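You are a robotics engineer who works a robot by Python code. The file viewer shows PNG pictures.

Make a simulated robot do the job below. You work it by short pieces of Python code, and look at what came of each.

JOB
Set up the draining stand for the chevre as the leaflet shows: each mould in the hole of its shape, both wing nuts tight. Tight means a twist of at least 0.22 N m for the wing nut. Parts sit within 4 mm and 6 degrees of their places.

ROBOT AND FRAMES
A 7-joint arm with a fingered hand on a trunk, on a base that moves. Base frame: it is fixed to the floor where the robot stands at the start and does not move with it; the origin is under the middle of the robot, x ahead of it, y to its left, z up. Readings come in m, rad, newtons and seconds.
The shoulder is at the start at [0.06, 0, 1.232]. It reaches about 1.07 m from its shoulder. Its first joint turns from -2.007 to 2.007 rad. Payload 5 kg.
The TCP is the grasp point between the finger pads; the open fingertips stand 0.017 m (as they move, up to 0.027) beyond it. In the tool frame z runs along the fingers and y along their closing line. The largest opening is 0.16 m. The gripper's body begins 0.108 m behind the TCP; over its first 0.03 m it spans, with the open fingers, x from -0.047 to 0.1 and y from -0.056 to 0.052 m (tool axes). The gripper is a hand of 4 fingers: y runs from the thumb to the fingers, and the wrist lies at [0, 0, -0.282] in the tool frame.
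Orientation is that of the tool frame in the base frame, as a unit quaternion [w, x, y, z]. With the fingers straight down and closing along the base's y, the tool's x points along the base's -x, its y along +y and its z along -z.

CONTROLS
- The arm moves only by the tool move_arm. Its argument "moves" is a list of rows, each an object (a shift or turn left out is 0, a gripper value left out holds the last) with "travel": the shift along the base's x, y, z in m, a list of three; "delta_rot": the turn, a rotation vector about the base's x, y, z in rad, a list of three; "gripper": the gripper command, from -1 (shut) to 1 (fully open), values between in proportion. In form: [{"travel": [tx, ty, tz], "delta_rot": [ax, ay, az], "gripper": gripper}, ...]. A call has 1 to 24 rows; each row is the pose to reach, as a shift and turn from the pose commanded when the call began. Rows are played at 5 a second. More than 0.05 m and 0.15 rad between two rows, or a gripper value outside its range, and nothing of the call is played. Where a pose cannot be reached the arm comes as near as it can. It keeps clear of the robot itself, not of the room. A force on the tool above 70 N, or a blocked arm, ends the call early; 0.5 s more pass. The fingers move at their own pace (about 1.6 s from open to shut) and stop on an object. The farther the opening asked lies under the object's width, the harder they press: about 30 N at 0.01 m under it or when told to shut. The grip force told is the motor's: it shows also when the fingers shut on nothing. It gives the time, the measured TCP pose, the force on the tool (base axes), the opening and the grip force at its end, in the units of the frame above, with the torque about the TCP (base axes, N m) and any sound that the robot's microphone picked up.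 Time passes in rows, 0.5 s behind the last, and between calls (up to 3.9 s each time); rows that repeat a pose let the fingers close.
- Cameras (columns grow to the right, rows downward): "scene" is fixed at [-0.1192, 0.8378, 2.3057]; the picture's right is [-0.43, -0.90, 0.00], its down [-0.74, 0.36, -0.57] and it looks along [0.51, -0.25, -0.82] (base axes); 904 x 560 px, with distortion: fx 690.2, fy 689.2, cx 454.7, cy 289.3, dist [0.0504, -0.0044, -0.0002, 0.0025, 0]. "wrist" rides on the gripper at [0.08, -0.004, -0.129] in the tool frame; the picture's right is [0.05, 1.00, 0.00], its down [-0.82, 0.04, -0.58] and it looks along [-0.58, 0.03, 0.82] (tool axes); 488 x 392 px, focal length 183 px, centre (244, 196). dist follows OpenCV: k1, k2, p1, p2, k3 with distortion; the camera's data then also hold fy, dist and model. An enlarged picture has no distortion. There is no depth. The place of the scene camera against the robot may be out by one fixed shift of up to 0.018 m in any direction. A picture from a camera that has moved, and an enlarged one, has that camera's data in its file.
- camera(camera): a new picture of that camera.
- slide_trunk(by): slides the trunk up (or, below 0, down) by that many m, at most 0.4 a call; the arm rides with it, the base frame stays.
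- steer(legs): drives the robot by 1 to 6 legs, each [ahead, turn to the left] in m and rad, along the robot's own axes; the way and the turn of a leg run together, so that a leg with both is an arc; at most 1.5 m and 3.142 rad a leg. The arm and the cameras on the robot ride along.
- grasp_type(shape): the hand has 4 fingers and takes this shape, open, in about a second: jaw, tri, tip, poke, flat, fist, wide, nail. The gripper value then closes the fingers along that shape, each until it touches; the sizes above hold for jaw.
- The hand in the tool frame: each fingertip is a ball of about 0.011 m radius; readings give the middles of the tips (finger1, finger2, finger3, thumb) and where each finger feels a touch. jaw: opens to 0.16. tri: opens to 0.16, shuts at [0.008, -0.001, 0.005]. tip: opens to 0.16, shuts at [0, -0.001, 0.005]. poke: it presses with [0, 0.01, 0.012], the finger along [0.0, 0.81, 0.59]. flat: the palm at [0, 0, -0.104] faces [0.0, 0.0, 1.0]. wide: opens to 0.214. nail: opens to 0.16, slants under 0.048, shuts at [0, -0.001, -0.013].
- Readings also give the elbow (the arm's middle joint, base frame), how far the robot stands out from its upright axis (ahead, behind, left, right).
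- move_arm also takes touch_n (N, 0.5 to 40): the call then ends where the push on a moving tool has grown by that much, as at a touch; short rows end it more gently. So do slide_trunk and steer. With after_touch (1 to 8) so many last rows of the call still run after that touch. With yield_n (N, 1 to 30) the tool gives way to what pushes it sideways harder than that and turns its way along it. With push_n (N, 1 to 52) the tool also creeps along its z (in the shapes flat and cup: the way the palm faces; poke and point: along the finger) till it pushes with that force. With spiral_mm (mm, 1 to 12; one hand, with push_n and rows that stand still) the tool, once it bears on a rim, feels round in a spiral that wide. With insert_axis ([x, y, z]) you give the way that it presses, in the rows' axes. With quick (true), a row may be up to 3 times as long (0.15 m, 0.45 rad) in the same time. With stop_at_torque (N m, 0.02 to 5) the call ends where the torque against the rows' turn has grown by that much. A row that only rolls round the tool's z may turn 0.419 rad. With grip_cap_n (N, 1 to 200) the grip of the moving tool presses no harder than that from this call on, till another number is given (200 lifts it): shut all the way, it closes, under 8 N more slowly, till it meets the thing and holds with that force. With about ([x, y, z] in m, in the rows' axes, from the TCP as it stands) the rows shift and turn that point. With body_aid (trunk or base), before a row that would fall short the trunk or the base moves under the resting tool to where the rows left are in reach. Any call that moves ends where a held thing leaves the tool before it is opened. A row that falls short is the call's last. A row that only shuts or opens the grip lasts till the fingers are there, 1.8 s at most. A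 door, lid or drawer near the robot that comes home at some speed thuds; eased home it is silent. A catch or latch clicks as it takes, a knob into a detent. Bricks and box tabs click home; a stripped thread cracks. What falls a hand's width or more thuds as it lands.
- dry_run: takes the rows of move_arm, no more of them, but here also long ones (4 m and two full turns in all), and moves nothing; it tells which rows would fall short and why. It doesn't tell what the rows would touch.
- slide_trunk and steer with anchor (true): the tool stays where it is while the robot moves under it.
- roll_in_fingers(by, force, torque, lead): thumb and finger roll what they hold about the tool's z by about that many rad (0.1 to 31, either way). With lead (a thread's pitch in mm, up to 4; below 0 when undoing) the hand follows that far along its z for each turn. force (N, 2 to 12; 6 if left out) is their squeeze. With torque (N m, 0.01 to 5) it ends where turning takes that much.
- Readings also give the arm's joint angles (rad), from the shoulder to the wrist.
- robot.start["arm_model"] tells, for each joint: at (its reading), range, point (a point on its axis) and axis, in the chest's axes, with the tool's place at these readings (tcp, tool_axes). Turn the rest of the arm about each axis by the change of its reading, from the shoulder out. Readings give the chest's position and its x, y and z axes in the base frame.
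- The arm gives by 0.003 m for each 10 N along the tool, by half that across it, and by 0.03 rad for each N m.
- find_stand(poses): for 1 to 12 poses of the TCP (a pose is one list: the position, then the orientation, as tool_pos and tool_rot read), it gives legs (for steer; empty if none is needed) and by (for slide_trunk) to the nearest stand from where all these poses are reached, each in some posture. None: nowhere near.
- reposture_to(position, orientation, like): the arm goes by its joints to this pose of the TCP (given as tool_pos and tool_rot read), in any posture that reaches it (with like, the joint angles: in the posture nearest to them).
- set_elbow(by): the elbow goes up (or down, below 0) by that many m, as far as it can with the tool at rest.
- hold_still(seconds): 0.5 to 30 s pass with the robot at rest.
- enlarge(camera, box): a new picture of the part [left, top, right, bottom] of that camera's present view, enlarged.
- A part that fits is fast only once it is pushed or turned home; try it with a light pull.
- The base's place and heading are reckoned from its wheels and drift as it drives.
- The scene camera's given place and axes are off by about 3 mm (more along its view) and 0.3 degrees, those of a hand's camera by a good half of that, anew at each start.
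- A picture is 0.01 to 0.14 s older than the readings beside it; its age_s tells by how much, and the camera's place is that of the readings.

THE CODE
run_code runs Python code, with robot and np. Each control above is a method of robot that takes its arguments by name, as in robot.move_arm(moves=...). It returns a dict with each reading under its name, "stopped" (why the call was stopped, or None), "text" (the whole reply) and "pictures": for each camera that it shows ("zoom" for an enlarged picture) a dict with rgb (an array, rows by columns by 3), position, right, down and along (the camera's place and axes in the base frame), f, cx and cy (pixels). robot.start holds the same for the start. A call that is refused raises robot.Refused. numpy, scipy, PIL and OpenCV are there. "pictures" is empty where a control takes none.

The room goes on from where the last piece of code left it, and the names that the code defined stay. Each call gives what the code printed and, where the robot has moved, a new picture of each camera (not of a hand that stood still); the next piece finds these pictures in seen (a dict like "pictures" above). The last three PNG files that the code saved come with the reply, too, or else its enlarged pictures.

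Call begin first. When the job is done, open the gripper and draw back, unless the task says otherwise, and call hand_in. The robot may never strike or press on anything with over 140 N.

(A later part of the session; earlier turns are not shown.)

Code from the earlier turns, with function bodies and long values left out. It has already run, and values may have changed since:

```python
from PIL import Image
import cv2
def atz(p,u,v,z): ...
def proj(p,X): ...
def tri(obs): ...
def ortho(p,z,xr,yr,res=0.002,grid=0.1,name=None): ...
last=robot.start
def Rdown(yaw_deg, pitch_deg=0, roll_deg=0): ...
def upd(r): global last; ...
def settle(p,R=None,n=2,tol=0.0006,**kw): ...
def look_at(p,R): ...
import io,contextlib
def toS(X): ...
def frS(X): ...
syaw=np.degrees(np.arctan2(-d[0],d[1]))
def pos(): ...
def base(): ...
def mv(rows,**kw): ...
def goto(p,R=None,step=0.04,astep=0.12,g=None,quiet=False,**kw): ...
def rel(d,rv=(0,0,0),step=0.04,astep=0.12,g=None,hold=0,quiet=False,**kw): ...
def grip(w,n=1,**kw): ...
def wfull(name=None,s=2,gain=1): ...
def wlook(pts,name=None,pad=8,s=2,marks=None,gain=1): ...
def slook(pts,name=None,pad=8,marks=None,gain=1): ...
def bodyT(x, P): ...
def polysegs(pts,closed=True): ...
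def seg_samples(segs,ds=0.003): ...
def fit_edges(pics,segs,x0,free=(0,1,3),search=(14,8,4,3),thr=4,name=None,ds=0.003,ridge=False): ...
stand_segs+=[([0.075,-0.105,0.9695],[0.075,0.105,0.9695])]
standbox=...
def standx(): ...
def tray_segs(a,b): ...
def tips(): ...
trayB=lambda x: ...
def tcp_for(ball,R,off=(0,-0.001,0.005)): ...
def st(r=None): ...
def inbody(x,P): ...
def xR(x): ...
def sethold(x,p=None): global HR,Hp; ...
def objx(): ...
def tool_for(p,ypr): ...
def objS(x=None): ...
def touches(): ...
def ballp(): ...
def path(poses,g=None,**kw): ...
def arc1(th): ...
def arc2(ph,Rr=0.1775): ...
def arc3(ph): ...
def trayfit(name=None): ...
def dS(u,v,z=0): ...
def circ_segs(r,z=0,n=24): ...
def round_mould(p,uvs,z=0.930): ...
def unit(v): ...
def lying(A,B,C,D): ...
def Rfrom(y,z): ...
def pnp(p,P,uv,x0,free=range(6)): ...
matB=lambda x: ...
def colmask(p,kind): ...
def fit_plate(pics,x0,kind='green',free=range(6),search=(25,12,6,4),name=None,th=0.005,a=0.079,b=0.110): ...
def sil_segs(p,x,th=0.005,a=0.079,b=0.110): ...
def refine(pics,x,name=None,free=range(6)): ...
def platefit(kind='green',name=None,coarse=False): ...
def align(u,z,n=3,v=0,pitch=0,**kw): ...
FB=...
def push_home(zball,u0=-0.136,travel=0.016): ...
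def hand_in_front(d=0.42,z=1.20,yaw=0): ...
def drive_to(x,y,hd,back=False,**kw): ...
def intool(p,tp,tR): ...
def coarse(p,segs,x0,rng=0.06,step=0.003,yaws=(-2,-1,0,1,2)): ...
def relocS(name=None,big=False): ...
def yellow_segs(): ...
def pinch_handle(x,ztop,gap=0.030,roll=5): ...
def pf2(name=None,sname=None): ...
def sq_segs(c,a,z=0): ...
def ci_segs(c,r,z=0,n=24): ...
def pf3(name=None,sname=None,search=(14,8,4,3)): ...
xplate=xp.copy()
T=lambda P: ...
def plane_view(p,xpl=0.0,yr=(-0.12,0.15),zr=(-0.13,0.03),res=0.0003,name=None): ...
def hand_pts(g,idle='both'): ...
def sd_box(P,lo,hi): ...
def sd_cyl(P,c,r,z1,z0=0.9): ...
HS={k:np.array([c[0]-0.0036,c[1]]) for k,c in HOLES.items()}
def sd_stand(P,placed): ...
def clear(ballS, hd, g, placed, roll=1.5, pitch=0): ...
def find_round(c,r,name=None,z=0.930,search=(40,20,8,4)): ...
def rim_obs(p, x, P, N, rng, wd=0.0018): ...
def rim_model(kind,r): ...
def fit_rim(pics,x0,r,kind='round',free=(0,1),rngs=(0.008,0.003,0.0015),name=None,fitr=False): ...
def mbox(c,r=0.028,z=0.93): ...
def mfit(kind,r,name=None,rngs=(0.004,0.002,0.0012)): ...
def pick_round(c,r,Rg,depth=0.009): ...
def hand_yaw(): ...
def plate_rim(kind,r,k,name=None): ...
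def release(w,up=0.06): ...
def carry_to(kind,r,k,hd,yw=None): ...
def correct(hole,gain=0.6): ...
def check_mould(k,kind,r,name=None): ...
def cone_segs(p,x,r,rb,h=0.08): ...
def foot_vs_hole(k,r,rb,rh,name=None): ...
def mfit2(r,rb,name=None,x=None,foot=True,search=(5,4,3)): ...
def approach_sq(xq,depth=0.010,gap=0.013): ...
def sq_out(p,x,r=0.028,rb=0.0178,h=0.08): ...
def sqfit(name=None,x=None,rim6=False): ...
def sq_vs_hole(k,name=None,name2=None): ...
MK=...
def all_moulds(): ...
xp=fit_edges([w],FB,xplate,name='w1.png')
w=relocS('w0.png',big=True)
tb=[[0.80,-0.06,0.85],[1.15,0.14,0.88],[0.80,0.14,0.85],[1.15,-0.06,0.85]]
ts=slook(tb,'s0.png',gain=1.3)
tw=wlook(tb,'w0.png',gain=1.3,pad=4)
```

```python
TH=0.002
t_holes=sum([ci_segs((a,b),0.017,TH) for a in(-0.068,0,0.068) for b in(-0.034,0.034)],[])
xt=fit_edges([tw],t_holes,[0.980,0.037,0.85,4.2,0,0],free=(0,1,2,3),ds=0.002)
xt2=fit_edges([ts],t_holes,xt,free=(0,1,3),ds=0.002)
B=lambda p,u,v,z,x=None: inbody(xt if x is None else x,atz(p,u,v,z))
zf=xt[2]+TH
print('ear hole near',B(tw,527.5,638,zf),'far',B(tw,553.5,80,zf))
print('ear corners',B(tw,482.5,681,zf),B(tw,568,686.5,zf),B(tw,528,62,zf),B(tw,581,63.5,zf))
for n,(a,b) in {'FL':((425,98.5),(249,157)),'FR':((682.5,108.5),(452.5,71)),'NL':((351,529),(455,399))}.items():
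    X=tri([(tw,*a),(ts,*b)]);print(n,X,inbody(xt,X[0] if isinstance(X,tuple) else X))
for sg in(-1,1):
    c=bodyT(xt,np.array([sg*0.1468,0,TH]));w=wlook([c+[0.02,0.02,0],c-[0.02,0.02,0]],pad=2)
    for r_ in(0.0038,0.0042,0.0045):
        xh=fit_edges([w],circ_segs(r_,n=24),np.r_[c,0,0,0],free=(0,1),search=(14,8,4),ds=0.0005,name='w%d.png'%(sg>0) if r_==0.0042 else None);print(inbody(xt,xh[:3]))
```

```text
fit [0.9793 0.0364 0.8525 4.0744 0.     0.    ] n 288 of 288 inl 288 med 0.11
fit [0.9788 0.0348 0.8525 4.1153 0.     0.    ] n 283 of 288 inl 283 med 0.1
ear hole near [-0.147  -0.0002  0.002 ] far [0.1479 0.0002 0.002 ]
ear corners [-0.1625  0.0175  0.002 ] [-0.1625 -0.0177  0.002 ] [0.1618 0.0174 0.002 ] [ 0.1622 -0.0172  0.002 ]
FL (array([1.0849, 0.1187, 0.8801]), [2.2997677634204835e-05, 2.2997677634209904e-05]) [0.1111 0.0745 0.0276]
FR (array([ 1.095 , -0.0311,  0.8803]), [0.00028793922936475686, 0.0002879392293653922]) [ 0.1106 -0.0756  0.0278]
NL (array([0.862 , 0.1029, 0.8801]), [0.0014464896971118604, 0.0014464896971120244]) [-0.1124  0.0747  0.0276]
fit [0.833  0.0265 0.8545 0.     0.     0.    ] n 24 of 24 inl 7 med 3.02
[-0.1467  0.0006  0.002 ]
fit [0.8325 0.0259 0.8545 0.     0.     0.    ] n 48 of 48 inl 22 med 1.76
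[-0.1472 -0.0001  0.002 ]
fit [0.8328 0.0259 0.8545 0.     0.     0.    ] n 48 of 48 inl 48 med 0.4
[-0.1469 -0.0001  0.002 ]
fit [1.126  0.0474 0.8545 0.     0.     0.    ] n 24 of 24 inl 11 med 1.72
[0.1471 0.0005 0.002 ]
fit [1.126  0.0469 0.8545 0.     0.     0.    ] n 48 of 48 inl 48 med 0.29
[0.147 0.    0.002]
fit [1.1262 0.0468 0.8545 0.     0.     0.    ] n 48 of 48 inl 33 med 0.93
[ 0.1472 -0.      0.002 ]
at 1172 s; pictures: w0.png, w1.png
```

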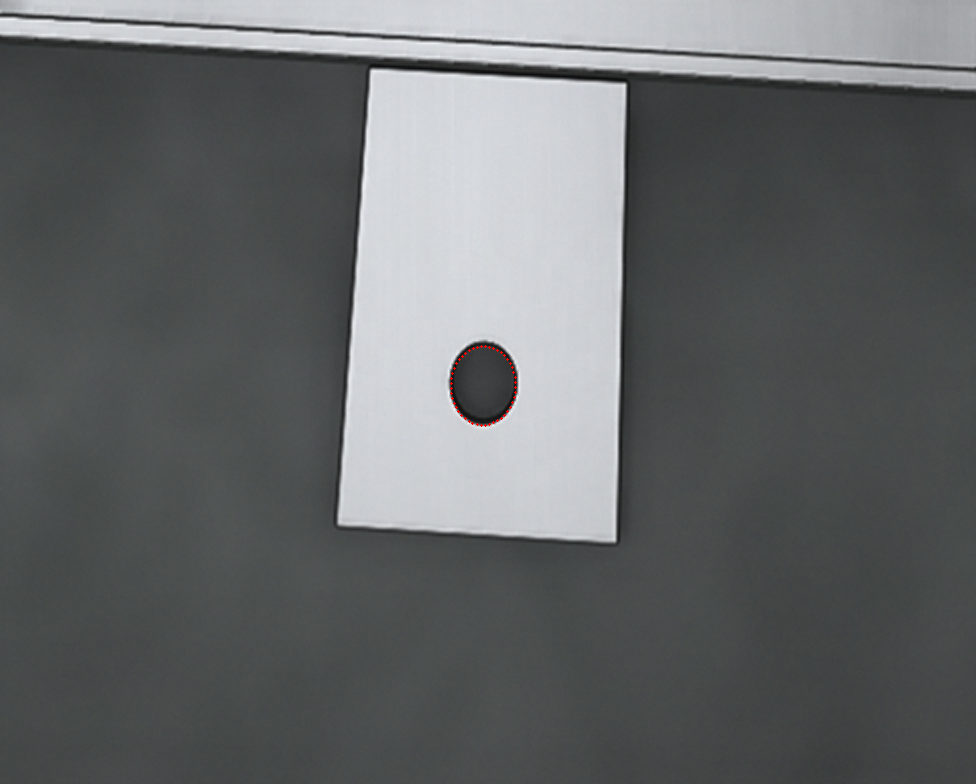

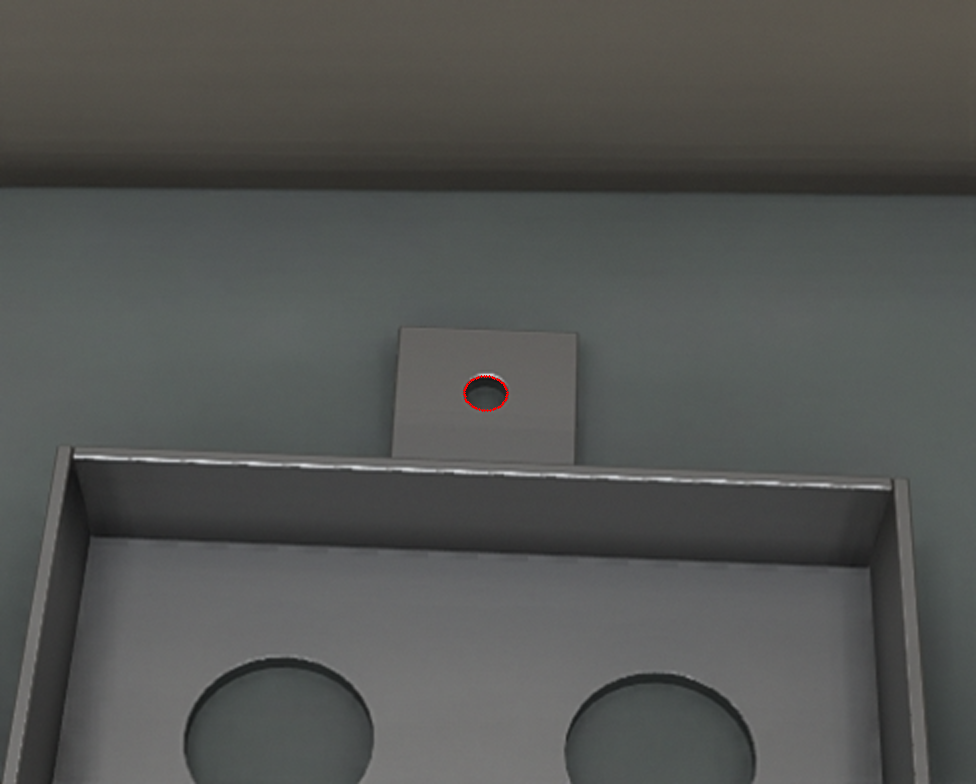

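```python
xt=xt+[0,0,TH,0,0,0];TH=0
t_holes=sum([ci_segs((a,b),0.017,0) for a in(-0.068,0,0.068) for b in(-0.034,0.034)],[])
def gw(w): return 2*w/0.214-1
for g_ in(0.172,0.150):
    mv([{'gripper':gw(g_)}]*3,grip_cap_n=200);print(last['finger_gap'],np.array(last['fingertips']))
w=wfull();plane_view(w,0.011,yr=(-0.14,0.14),zr=(-0.12,0.03),name='a.png')
upd(robot.grasp_type(shape='jaw'));grip(0.150,n=2);print(np.array(last['fingertips']))
w=wfull();plane_view(w,0.011,yr=(-0.14,0.14),zr=(-0.12,0.03),name='b.png')
```

```text
0.1678 [[ 0.0302  0.0974  0.0034]
 [ 0.0003  0.0963  0.0028]
 [-0.0301  0.0967  0.0027]
 [ 0.0005 -0.0984  0.0012]]
0.1506 [[ 0.0299  0.0848  0.0069]
 [ 0.0002  0.0857  0.0057]
 [-0.0295  0.0858  0.0065]
 [-0.0003 -0.0881  0.0046]]
t 1177.0 pos [0.9301 0.0321 1.0646] S [0.2452 0.0059] ypr [4.  5.  0.1] Fs [ 0.  -0.2 -0. ] Ms [ 0.    0.   -0.02] gap 0.1489 gf 0.0  
[[ 0.0303  0.0856  0.0061]
 [-0.0006  0.0848  0.0062]
 [-0.0304  0.0848  0.0054]
 [-0.0004 -0.0879  0.0044]]
at 1177 s; pictures: scene, wrist, a.png, b.png
```

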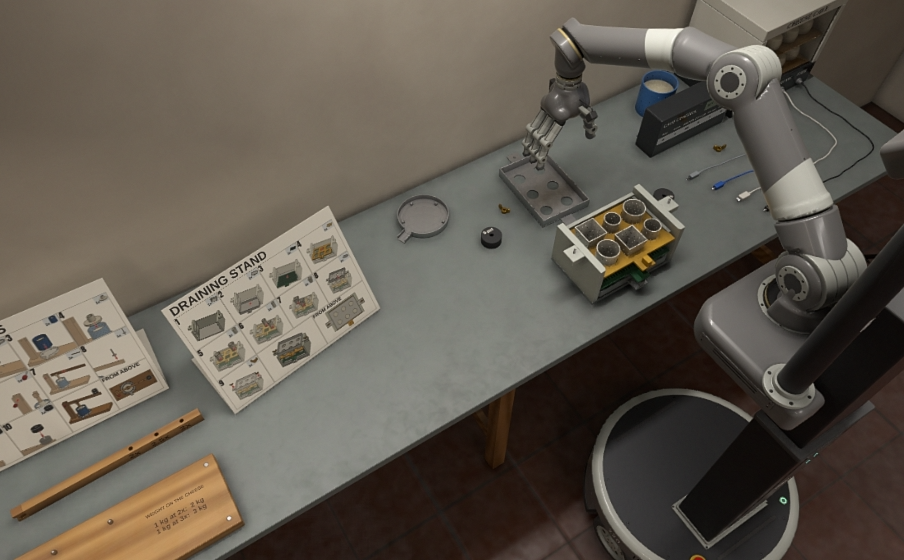

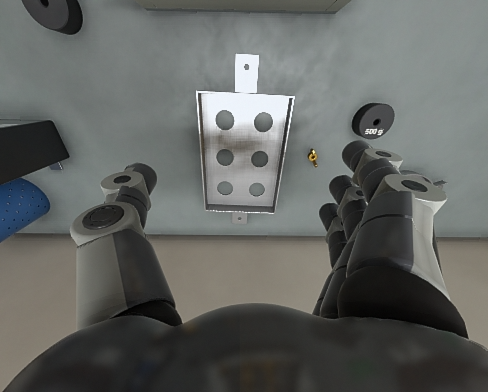

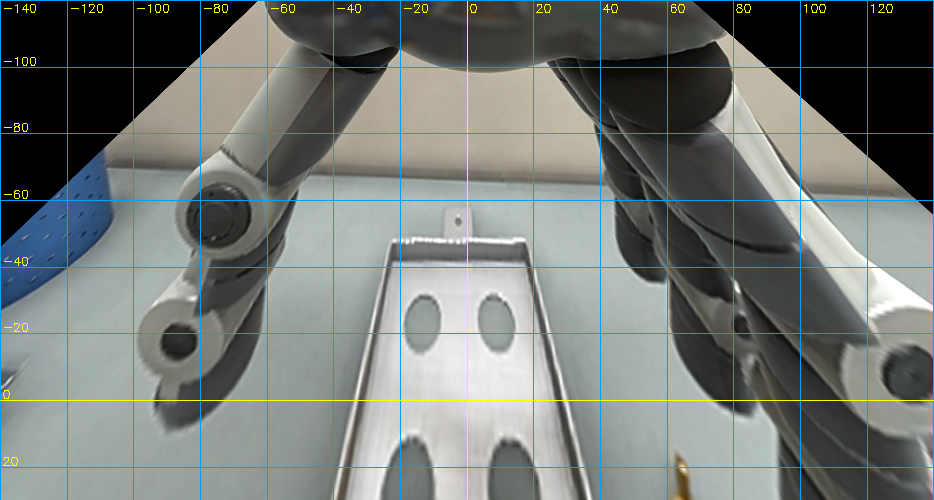

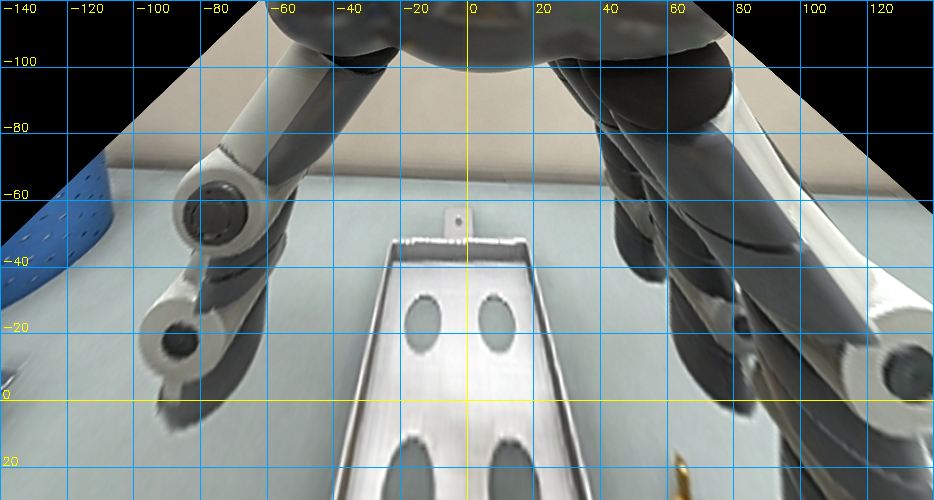

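```python
upd(robot.grasp_type(shape='wide'));mv([{'gripper':gw(0.173)}]*3)
t_rim=polysegs([[0.111,0.075,0.0265],[-0.111,0.075,0.0265],[-0.111,-0.075,0.0265],[0.111,-0.075,0.0265]])
def tbox(x): return bodyT(x,np.array([[i*0.115,j*0.078,z] for i in(-1,1) for j in(-1,1) for z in(0,0.027)]))
def tfit(x=None,free=range(6),name=None,search=(14,8,4,3),hold=True):
    x=objx() if x is None else x;w=wlook(bodyT(x,np.array([[i*0.09,j*0.056,0] for i in(-1,1) for j in(-1,1)])),pad=4)
    x=fit_edges([w],t_holes,x,free=free,search=search,ds=0.002,name=name)
    if hold:
        with contextlib.redirect_stdout(io.StringIO()): sethold(x)
    print(' ball',inbody(x,ballp()),'S',objS(x));return x,w
Rg=Rdown(xt[3],0,0.5)
look_at(tcp_for([xt[0],xt[1],0.92],Rg),Rg)
x,w=tfit(xt,free=(0,1,2,3),hold=False,search=(25,14,8,4,3))
p=tcp_for([x[0],x[1],0.900],Rg);goto(p,Rg,step=0.005,quiet=True,touch_n=3);settle(p,Rg)
x,w=tfit(x,free=(0,1,2,3),hold=False)
p=tcp_for([x[0],x[1],x[2]+0.0265-0.012],Rg);goto(p,Rg,step=0.004,touch_n=3)
x,w=tfit(x,free=(0,1,2,3),hold=False,name='w0.png');print(inbody(x,tips()))
slook(tb,'s0.png',gain=1.3)
```

```text
t 1181.4 pos [0.9817 0.0354 0.925 ] S [0.2969 0.0035] ypr [ 3.9 -0.   0.6] Fs [ 0.1 -0.1 -0.2] Ms [-0.01 -0.02  0.03] gap 0.1734 gf 0.0  
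fit [0.9783 0.0363 0.8545 4.1313 0.     0.    ] n 288 of 288 inl 288 med 0.15
 ball [ 0.0033 -0.0021  0.0655] S [ 0.2936  0.0048  0.8545 -2.1513  0.      0.    ]
t 1184.0 pos [0.9789 0.0369 0.905 ] S [0.2943 0.0053] ypr [ 4.  -0.1  0.3] Fs [-0.4  0.3  0.5] Ms [ 0.02  0.01 -0.01] gap 0.1734 gf 0.0  
fit [0.9793 0.0366 0.8543 4.1768 0.     0.    ] n 288 of 288 inl 288 med 0.16
 ball [-0.0003 -0.0006  0.0457] S [ 0.2946  0.0049  0.8543 -2.1058  0.      0.    ]
t 1186.0 pos [0.9792 0.0367 0.8744] S [0.2946 0.0051] ypr [ 4.  -0.1  0.3] Fs [-0.4 -0.6  0.7] Ms [-0.   -0.01  0.03] gap 0.1734 gf 0.0  
fit [0.9783 0.0374 0.8541 4.1996 0.     0.    ] n 285 of 288 inl 285 med 0.18
 ball [ 0.0009 -0.0017  0.0152] S [ 0.2936  0.0059  0.8541 -2.083   0.      0.    ]
[[-0.0285  0.0968  0.0185]
 [ 0.0003  0.0957  0.0178]
 [ 0.0315  0.0964  0.0183]
 [-0.0002 -0.1005  0.02  ]]
at 1186 s; pictures: scene, wrist, w0.png, s0.png
```

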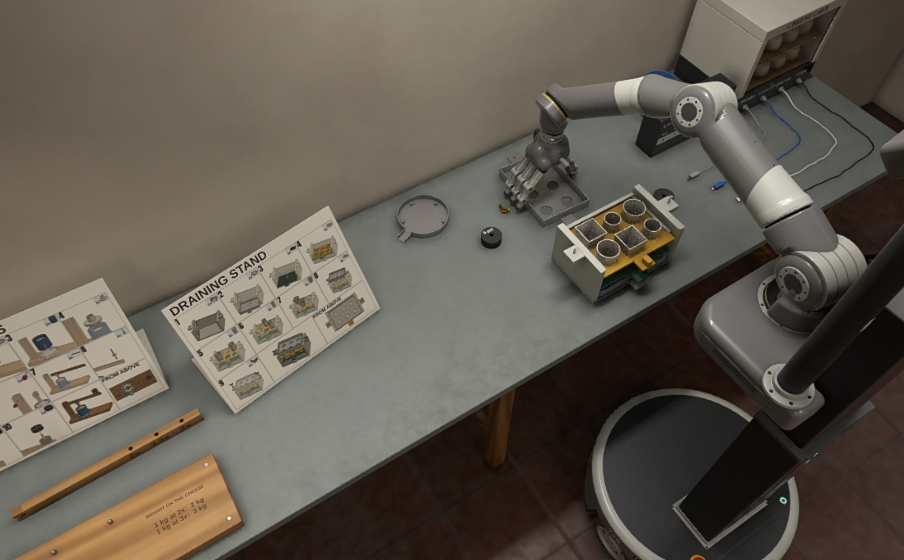

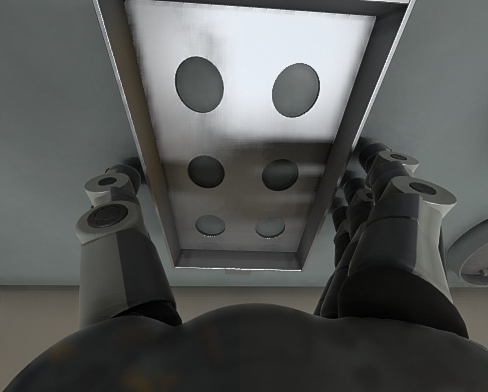

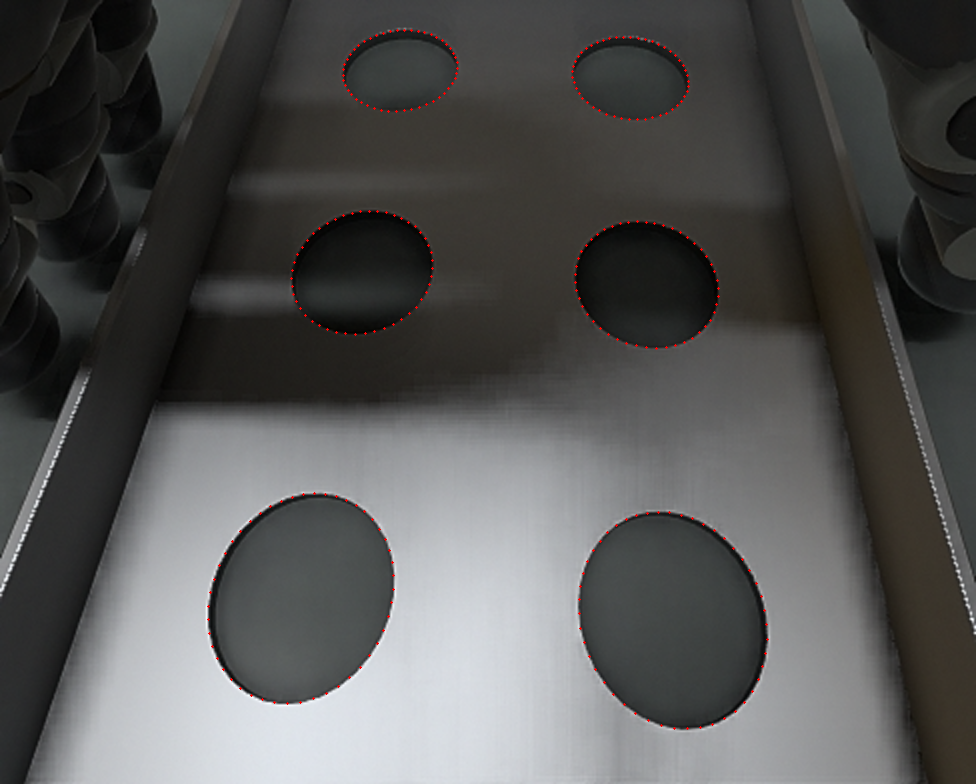

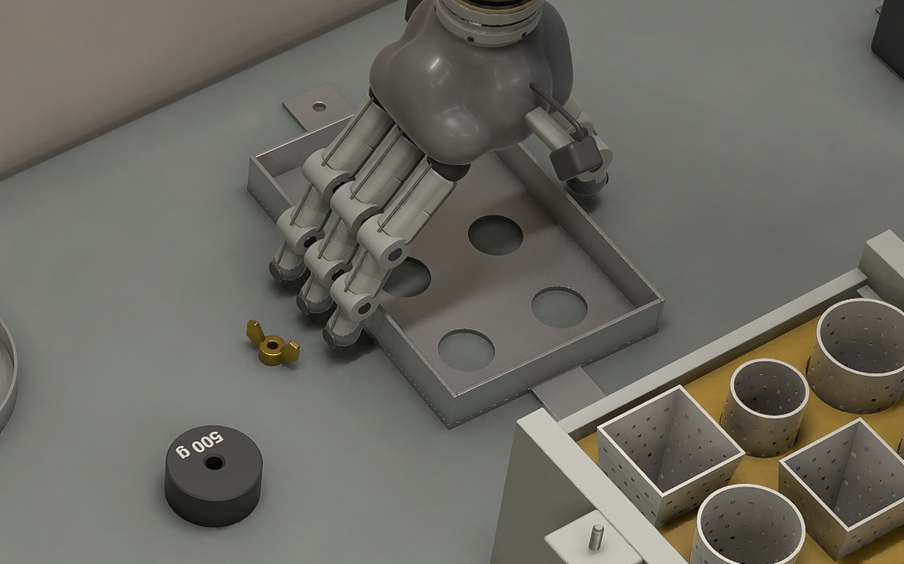

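```python
rel([0,0.0012,-0.002],touch_n=3,quiet=True)
mv([{'gripper':gw(0.154)}]*2);st()
mv([{'gripper':gw(0.12)}]*4,grip_cap_n=200);st();print(inbody(x,tips()))
x,w=tfit(x)
upd(robot.hold_still(seconds=0.5));F0=np.array(last['mean force']);st()
rel([0,0,0.010],step=0.002,hold=3);x,w=tfit()
upd(robot.hold_still(seconds=2));st();x,w=tfit(name='w0.png')
```

```text
t 1188.3 pos [0.9797 0.0357 0.8719] S [0.2949 0.004 ] ypr [ 4.  -0.2 -0.2] Fs [ 0.1 -0.9  0.2] Ms [-0.26  0.01 -0.01] gap 0.1562 gf 6.2  {'touch': [[0.0308, 0.0751, -0.0063], [0.0004, 0.075, -0.006], [-0.0302, 0.0751, -0.0056], [0.0001, -0.077, -0.0071]]}
t 1189.5 pos [0.9797 0.0354 0.8721] S [0.2949 0.0037] ypr [ 4.  -0.1 -0. ] Fs [-0.3 -1.5  2. ] Ms [-0.3   0.    0.01] gap 0.1556 gf 30.3  {'touch': [[0.0302, 0.0756, -0.002], [0.0, 0.0758, -0.0031], [-0.03, 0.0763, -0.004], [0.0004, -0.0759, -0.006]]}
[[-0.0284  0.083   0.0104]
 [ 0.0022  0.0819  0.0121]
 [ 0.0317  0.0835  0.0107]
 [ 0.001  -0.0899  0.0126]]
fit [ 0.9784  0.0355  0.8534  4.1256 -0.0653 -0.0589] n 285 of 288 inl 285 med 0.18
 ball [ 0.0013 -0.0012  0.0137] S [ 0.2936  0.004   0.8534 -2.157  -0.0653 -0.0589]
t 1190.0 pos [0.9797 0.0354 0.8721] S [0.2949 0.0037] ypr [ 4.  -0.1 -0. ] Fs [-0.3 -1.3  2.8] Ms [-0.3   0.02 -0.01] gap 0.1556 gf 29.9  {'touch': [[0.0302, 0.0765, -0.0026], [-0.0007, 0.0757, -0.0028], [-0.0306, 0.0758, -0.0034], [-0.0005, -0.0761, -0.0069]]}
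t 1191.7 pos [0.9792 0.0367 0.8823] S [0.2946 0.0051] ypr [ 4.  -0.   0.5] Fs [-0.1 -0.1 -4.3] Ms [ 0.02 -0.01 -0.01] gap 0.1555 gf 29.9  {'touch': [[0.0296, 0.0756, -0.002], [-0.0001, 0.0758, -0.0033], [-0.0302, 0.0759, -0.0031], [-0.0004, -0.076, -0.0073]]}
fit [0.9766 0.0379 0.8617 4.0866 0.1205 0.6968] n 284 of 288 inl 284 med 0.19
 ball [ 0.0025 -0.0022  0.0156] S [ 0.2921  0.0066  0.8617 -2.196   0.1205  0.6968]
t 1193.7 pos [0.9792 0.0366 0.8821] S [0.2945 0.005 ] ypr [ 4.  -0.   0.5] Fs [ 0.   0.  -4.7] Ms [ 0.    0.   -0.02] gap 0.1555 gf 29.7  {'touch': [[0.0302, 0.076, -0.0022], [0.0001, 0.0765, -0.0026], [-0.03, 0.0757, -0.0024], [-0.0006, -0.076, -0.0075]]}
fit [0.9766 0.0379 0.8615 4.0858 0.1196 0.6631] n 285 of 288 inl 284 med 0.19
 ball [ 0.0025 -0.0023  0.0156] S [ 0.2921  0.0066  0.8615 -2.1968  0.1196  0.6631]
at 1194 s; pictures: scene, wrist, w0.png
```

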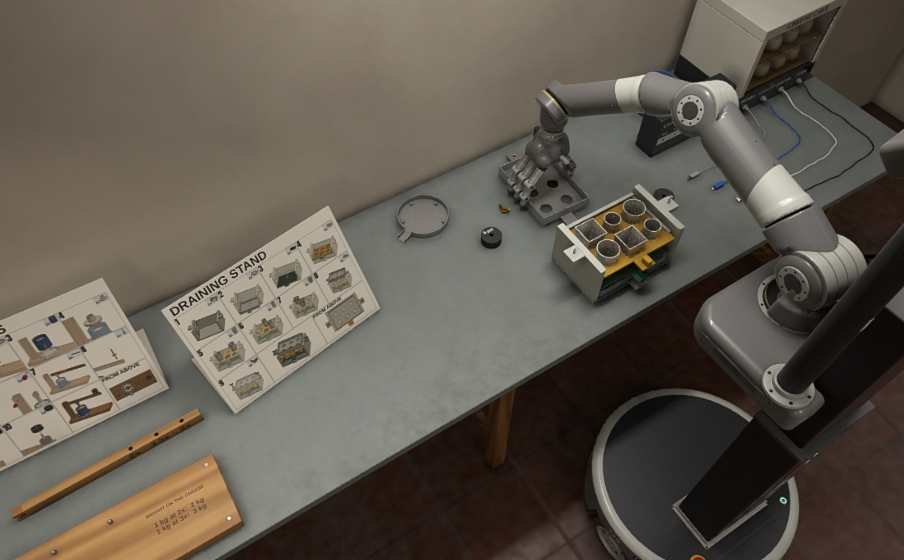

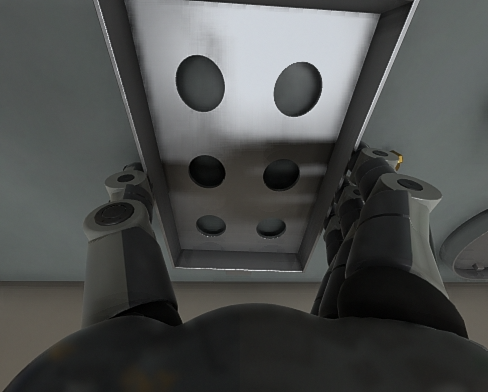

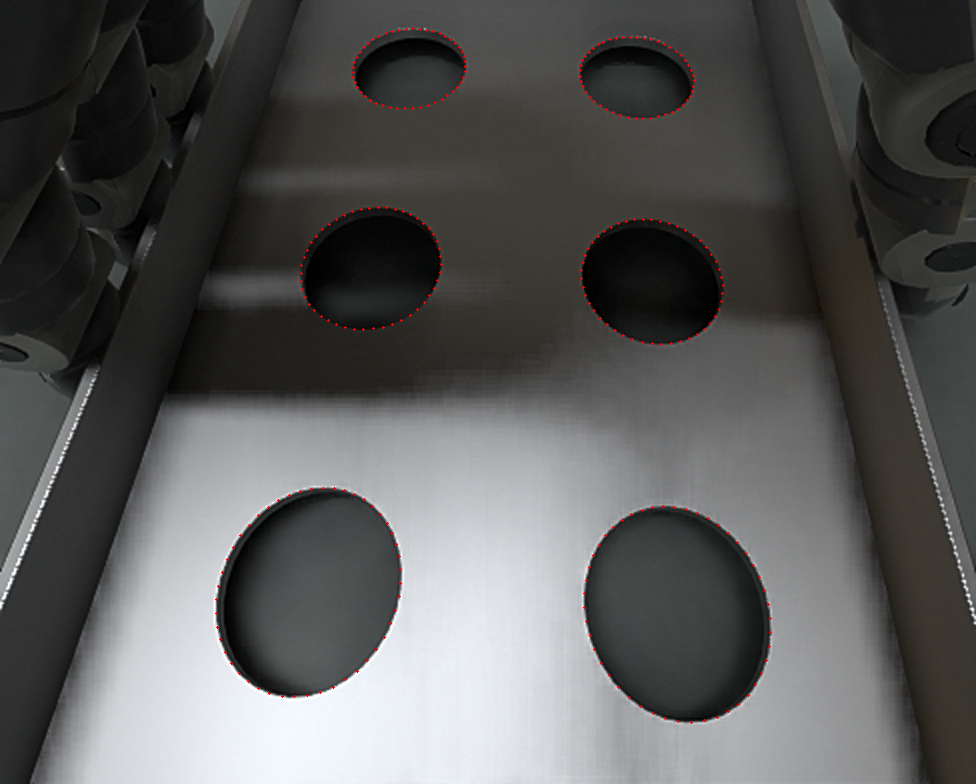

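```python
for dz in(0.03,0.06,0.09):
    rel([0,0,dz],step=0.01,hold=1,quiet=True);x,w=tfit();print(last['touch'][1],last['touch'][3],last['finger_gap'],last['grasp_force'])
    assert inbody(x,ballp())[2]<0.0195
st()
```

```text
fit [0.9779 0.039  0.8912 4.177  1.681  0.5802] n 248 of 288 inl 155 med 0.78
 ball [-0.0005 -0.0023  0.0159] S [ 0.2934  0.0075  0.8912 -2.1056  1.681   0.5802]
[0.0, 0.075, -0.0025] [0.0001, -0.0772, -0.0073] 0.1559 30.1
fit [0.9786 0.0394 0.9514 4.3046 0.1099 0.5157] n 254 of 288 inl 245 med 0.25
 ball [ 0.001  -0.0003  0.0153] S [ 0.2942  0.0079  0.9514 -1.9779  0.1099  0.5157]
[0.0006, 0.0751, -0.0022] [0.0001, -0.077, -0.007] 0.1558 30.0
fit [0.9779 0.0385 1.0401 4.1595 1.5585 0.477 ] n 227 of 288 inl 172 med 0.48
 ball [-0.0002 -0.0012  0.0157] S [ 0.2934  0.007   1.0401 -2.123   1.5585  0.477 ]
[-0.0002, 0.0748, -0.0021] [-0.0002, -0.0766, -0.0068] 0.1558 29.9
t 1199.0 pos [0.9781 0.0381 1.0608] S [0.2936 0.0066] ypr [ 4.  -0.   0.5] Fs [ 0.4  0.4 -4.4] Ms [ 0.01 -0.    0.  ] gap 0.1558 gf 29.9  {'touch': [[0.0298, 0.0749, -0.0009], [-0.0002, 0.0748, -0.0021], [-0.0305, 0.0747, -0.0032], [-0.0002, -0.0766, -0.0068]]}
at 1199 s; pictures: scene, wrist, 1325_zoom.png, 1328_zoom.png, 1331_zoom.png
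```

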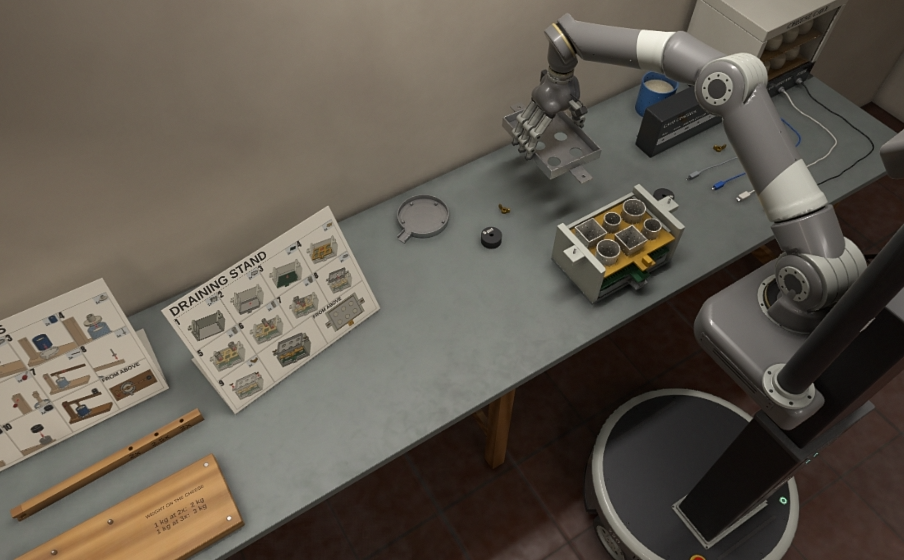

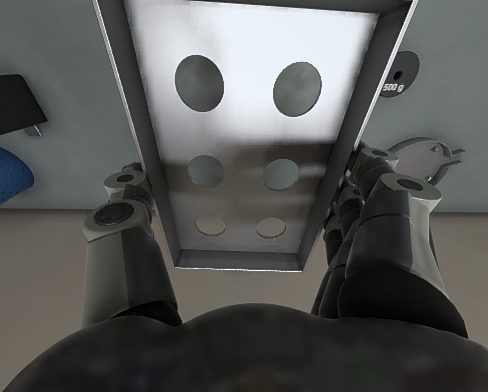

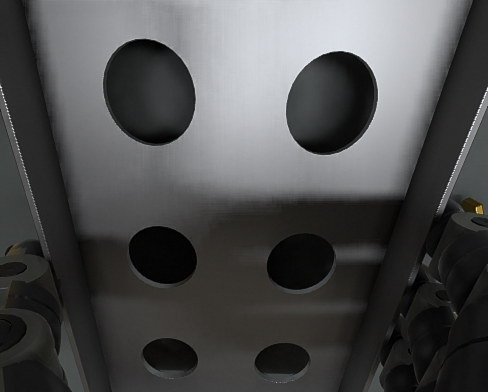

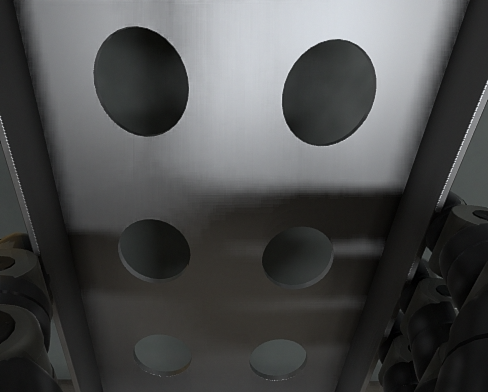

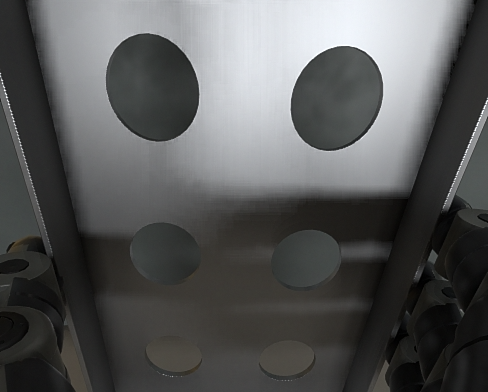

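```python
def t_segs(p,x):
    cb=inbody(x,p['position']);segs=[]
    for a in(-0.068,0,0.068):
        for b in(-0.034,0.034):
            a0=np.arctan2(cb[1]-b,cb[0]-a);segs+=polysegs([[a+0.017*np.cos(t),b+0.017*np.sin(t),0] for t in a0+np.linspace(-1.55,1.55,13)],closed=False)
    return segs
def tfit(x=None,free=range(6),name=None,search=(25,14,8,4,3),hold=True):
    x=objx() if x is None else x;w=wlook(bodyT(x,np.array([[i*0.09,j*0.056,0] for i in(-1,1) for j in(-1,1)])),pad=4)
    x=fit_edges([w],t_segs(w,x),x,free=(0,1,2),search=search[:3],ds=0.001) if False else x
    x=fit_edges([w],t_segs(w,x),x,free=free,search=search,ds=0.002,name=name)
    if hold:
        with contextlib.redirect_stdout(io.StringIO()): sethold(x)
    print(' ball',inbody(x,ballp()),'S',objS(x));return x,w
x=objx();x[4]=0.1;x,w=tfit(x)
p,R=tool_for([0.90,0.025,1.065],[syaw-45,0,0]);goto(p,R,step=0.01,astep=0.06);tfit()
p,R=tool_for(frS([-0.005,0,1.065]),[syaw-90,0,0]);goto(p,R,step=0.012,astep=0.06);x,w=tfit(name='w0.png')
print(last['joint angles'],last['touch'])
wfull('w1.png');slook(standbox,'s0.png',pad=20)
```

```text
fit [ 0.9778  0.0385  1.0415  4.1438 -0.0912  0.5042] n 119 of 144 inl 114 med 0.18
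 ball [ 0.0003 -0.0012  0.0143] S [ 0.2933  0.007   1.0415 -2.1388 -0.0912  0.5042]
t 1202.0 pos [0.9017 0.0222 1.0852] S [ 0.2159 -0.0009] ypr [-38.6  -0.   -0.1] Fs [-0.2 -0.1 -4.1] Ms [ 0.04 -0.02  0.  ] gap 0.1557 gf 29.9  {'touch': [[0.0304, 0.0746, -0.0021], [0.0007, 0.0747, -0.0014], [-0.0302, 0.0743, -0.0022], [-0.0002, -0.0767, -0.0077]]}
fit [  0.9012   0.0221   1.0659 -38.3805  -0.686   -0.1133] n 114 of 144 inl 111 med 0.18
 ball [ 0.0005 -0.0007  0.0143] S [  0.2154  -0.0009   1.0659 -44.6631  -0.686   -0.1133]
t 1206.3 pos [0.6814 0.0004 1.0855] S [-0.0055  0.0016] ypr [-83.6   0.6   0.4] Fs [-0.4  0.4 -4.5] Ms [0.   0.02 0.03] gap 0.1557 gf 29.7  {'touch': [[0.0299, 0.0754, -0.0017], [0.0, 0.0745, -0.0007], [-0.0303, 0.0751, -0.0021], [-0.0002, -0.0773, -0.0076]]}
fit [  0.6795  -0.0001   1.0646 -83.4339   0.2461   0.3137] n 126 of 144 inl 120 med 0.18
 ball [-0.0004  0.001   0.0159] S [ -0.0074   0.0013   1.0646 -89.7165   0.2461   0.3137]
[0.08, 0.171, 0.243, 2.175, -0.286, 0.927, -0.049] [[0.0299, 0.0754, -0.0017], [0.0, 0.0745, -0.0007], [-0.0303, 0.0751, -0.0021], [-0.0002, -0.0773, -0.0076]]
at 1206 s; pictures: scene, wrist, w0.png, w1.png, s0.png
```

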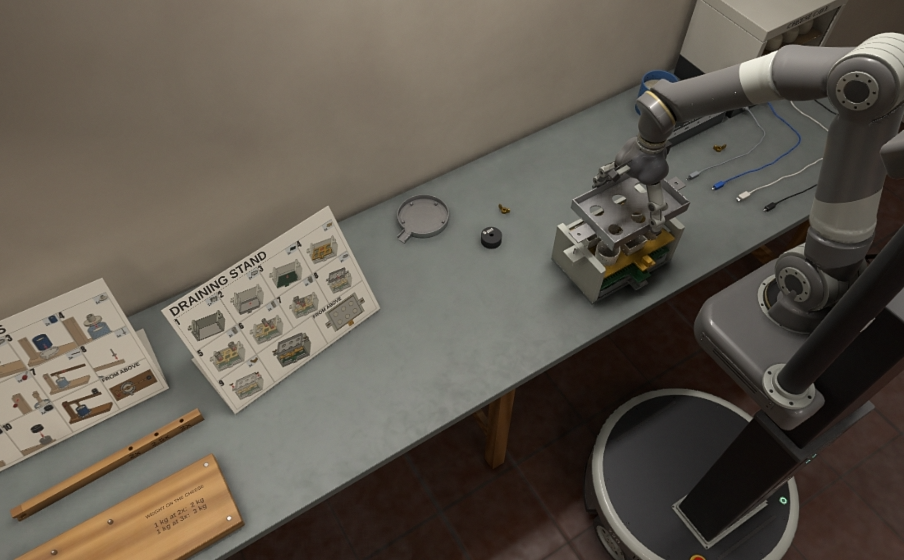

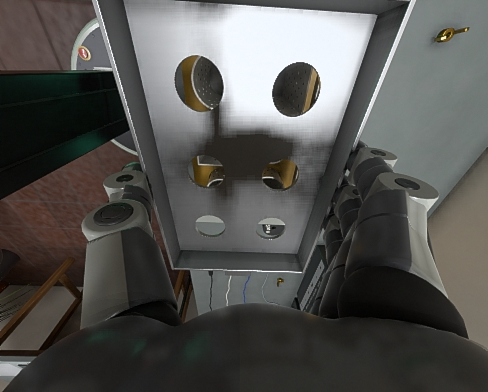

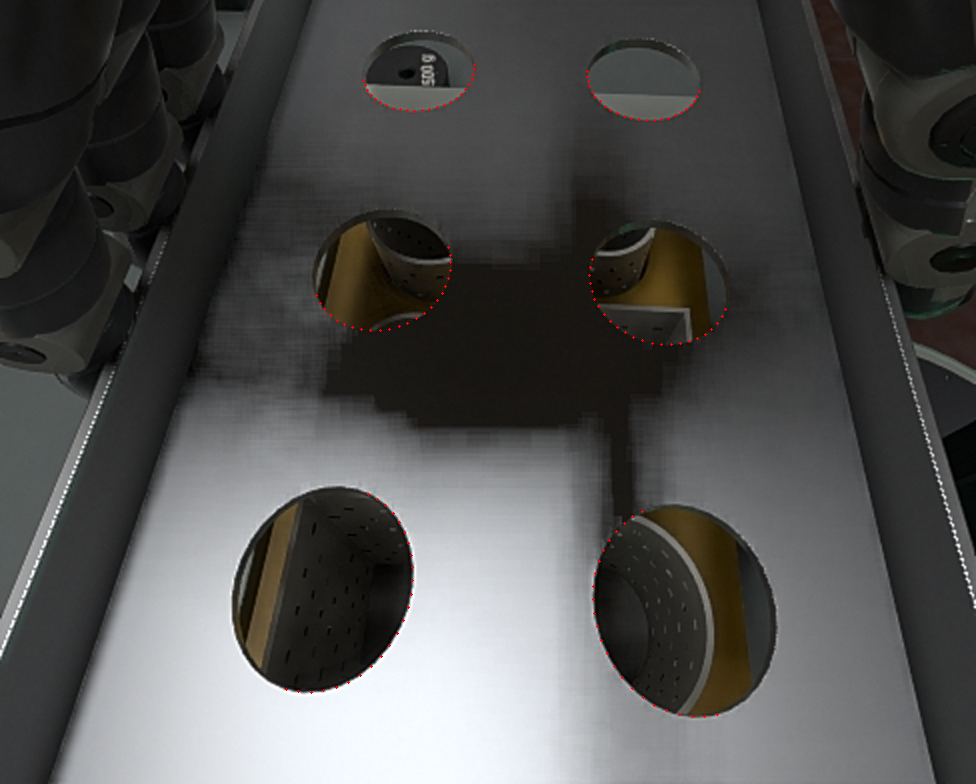

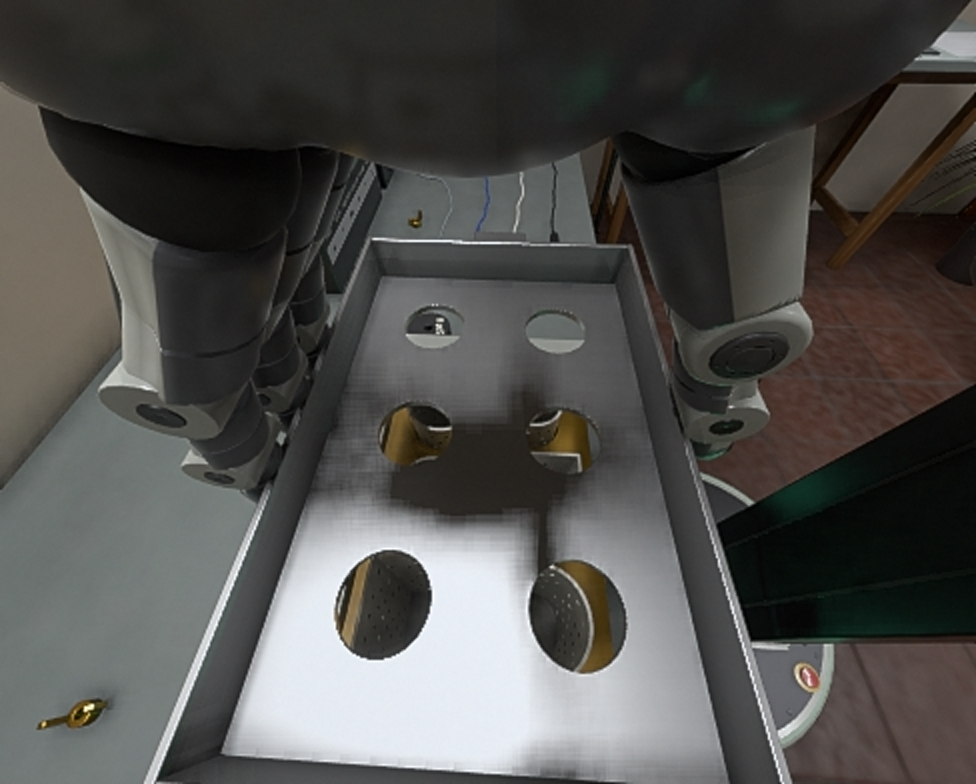

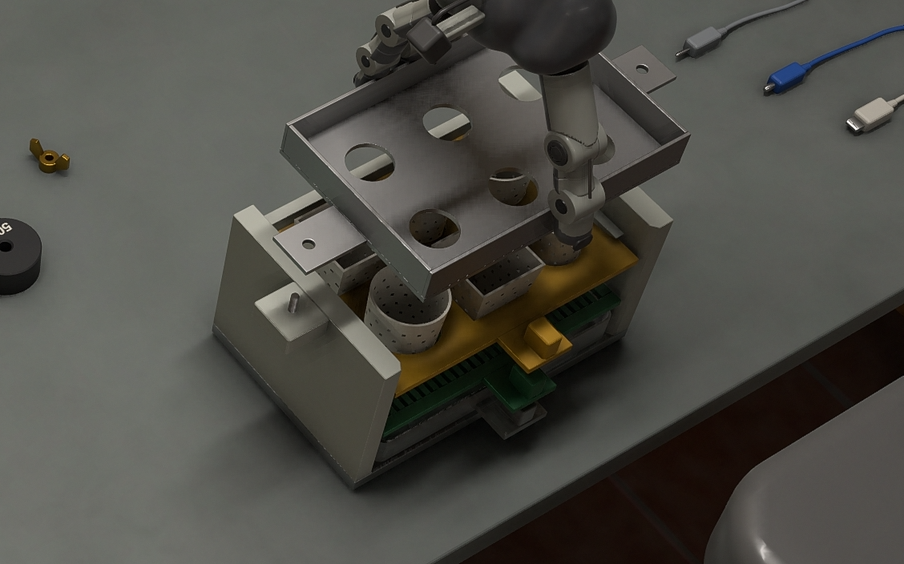

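```python
def t_goto(u,v,z,yaw=0,n=3,**kw):
    for i in range(n):
        o=objS()
        if abs(o[0]-u)<0.0005 and abs(o[1]-v)<0.0005 and abs(o[2]-z)<0.0007 and abs(o[3]+90-yaw)<0.12 and abs(o[4])<0.2 and abs(o[5])<0.3: break
        p,R=tool_for(frS([u,v,z]),[syaw-90+yaw,0,0]);goto(p,R,step=0.006,quiet=True,**kw)
    print('at',objS())
t_goto(-0.005,0,1.017,touch_n=3)
x,w=tfit()
EH=0.147
def ear_look(sg,x,name=None):
    c=bodyT(x,np.array([sg*EH,0,0]));s=slook([c],pad=1)
    cb=inbody(x,s['position'])-[sg*EH,0,0];a0=np.arctan2(cb[1],cb[0])
    segs=polysegs([[sg*EH+0.0044*np.cos(t),0.0044*np.sin(t),0] for t in a0+np.linspace(-1.7,1.7,13)],closed=False)
    for A,Bb,n in(([sg*0.135,0.0175],[sg*0.160,0.0175],[0,1]),([sg*0.135,-0.0175],[sg*0.160,-0.0175],[0,-1]),([sg*0.1623,-0.015],[sg*0.1623,0.015],[sg,0])):
        segs.append((A+[0],Bb+[0]))
    with contextlib.redirect_stdout(io.StringIO()) as f: xe=fit_edges([s],segs,x,free=(0,1),search=(10,6,3,2),ds=0.0007)
    c=bodyT(xe,np.array([sg*EH,0,0]));print('ear',sg,toS(c),f.getvalue().split(']')[-1].strip())
    if name:
        uv=proj(s,c[None])[0];im=s['rgb'].copy();k=4;i0=int(uv[1])-70;j0=int(uv[0])-100
        im=cv2.resize(np.clip(im[i0:i0+160,j0:j0+200]*1.3,0,255).astype(np.uint8),None,fx=k,fy=k,interpolation=cv2.INTER_CUBIC)
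        for u,v in proj(s,bodyT(xe,seg_samples(segs,0.001)[0])): cv2.circle(im,(int((u-j0)*k),int((v-i0)*k)),1,(255,0,0),-1)
        for zz in(0.990,1.007):
            for u,v in proj(s,np.array([frS([-0.005+0.003*np.cos(t),-sg*0.147+0.003*np.sin(t),zz]) for t in np.linspace(0,6.28,20)])): cv2.circle(im,(int((u-j0)*k),int((v-i0)*k)),1,(0,255,0),-1)
        Image.fromarray(im).save(name)
    return toS(c)
eL=ear_look(-1,x,'a.png');eR=ear_look(1,x,'b.png')
s=slook(standbox,pad=15);xs_=fit_edges([s],t_segs(s,x),x,free=(0,1,3),search=(8,4,3),ds=0.002);print(objS(xs_))
xst=fit_edges([s],stand_segs,standx(),search=(6,4,3),name='s0.png');print(objS(xst))
```

```text
at [ -0.0035   0.0034   1.0181 -89.8771  -0.21    -0.2012]
fit [  0.6825   0.0027   1.0191 -83.578   -0.3119  -0.1098] n 127 of 144 inl 122 med 0.14
 ball [-0.      0.0018  0.0149] S [ -0.0041   0.0037   1.0191 -89.8606  -0.3119  -0.1098]
ear -1 [-0.0048  0.1503  1.0183] n 124 of 124 inl 124 med 0.28
ear 1 [-0.0043 -0.1433  1.0199] n 124 of 124 inl 120 med 0.45
fit [  0.6823   0.002    1.0191 -83.603   -0.3119  -0.1098] n 139 of 144 inl 132 med 0.15
[ -0.0044   0.0031   1.0191 -89.8856  -0.3119  -0.1098]
fit [ 0.6868 -0.0006  0.      6.2273  0.      0.    ] n 208 of 348 inl 173 med 0.29
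[-0.0002 -0.      0.     -0.0553  0.      0.    ]
at 1210 s; pictures: scene, wrist, a.png, b.png, s0.png
```

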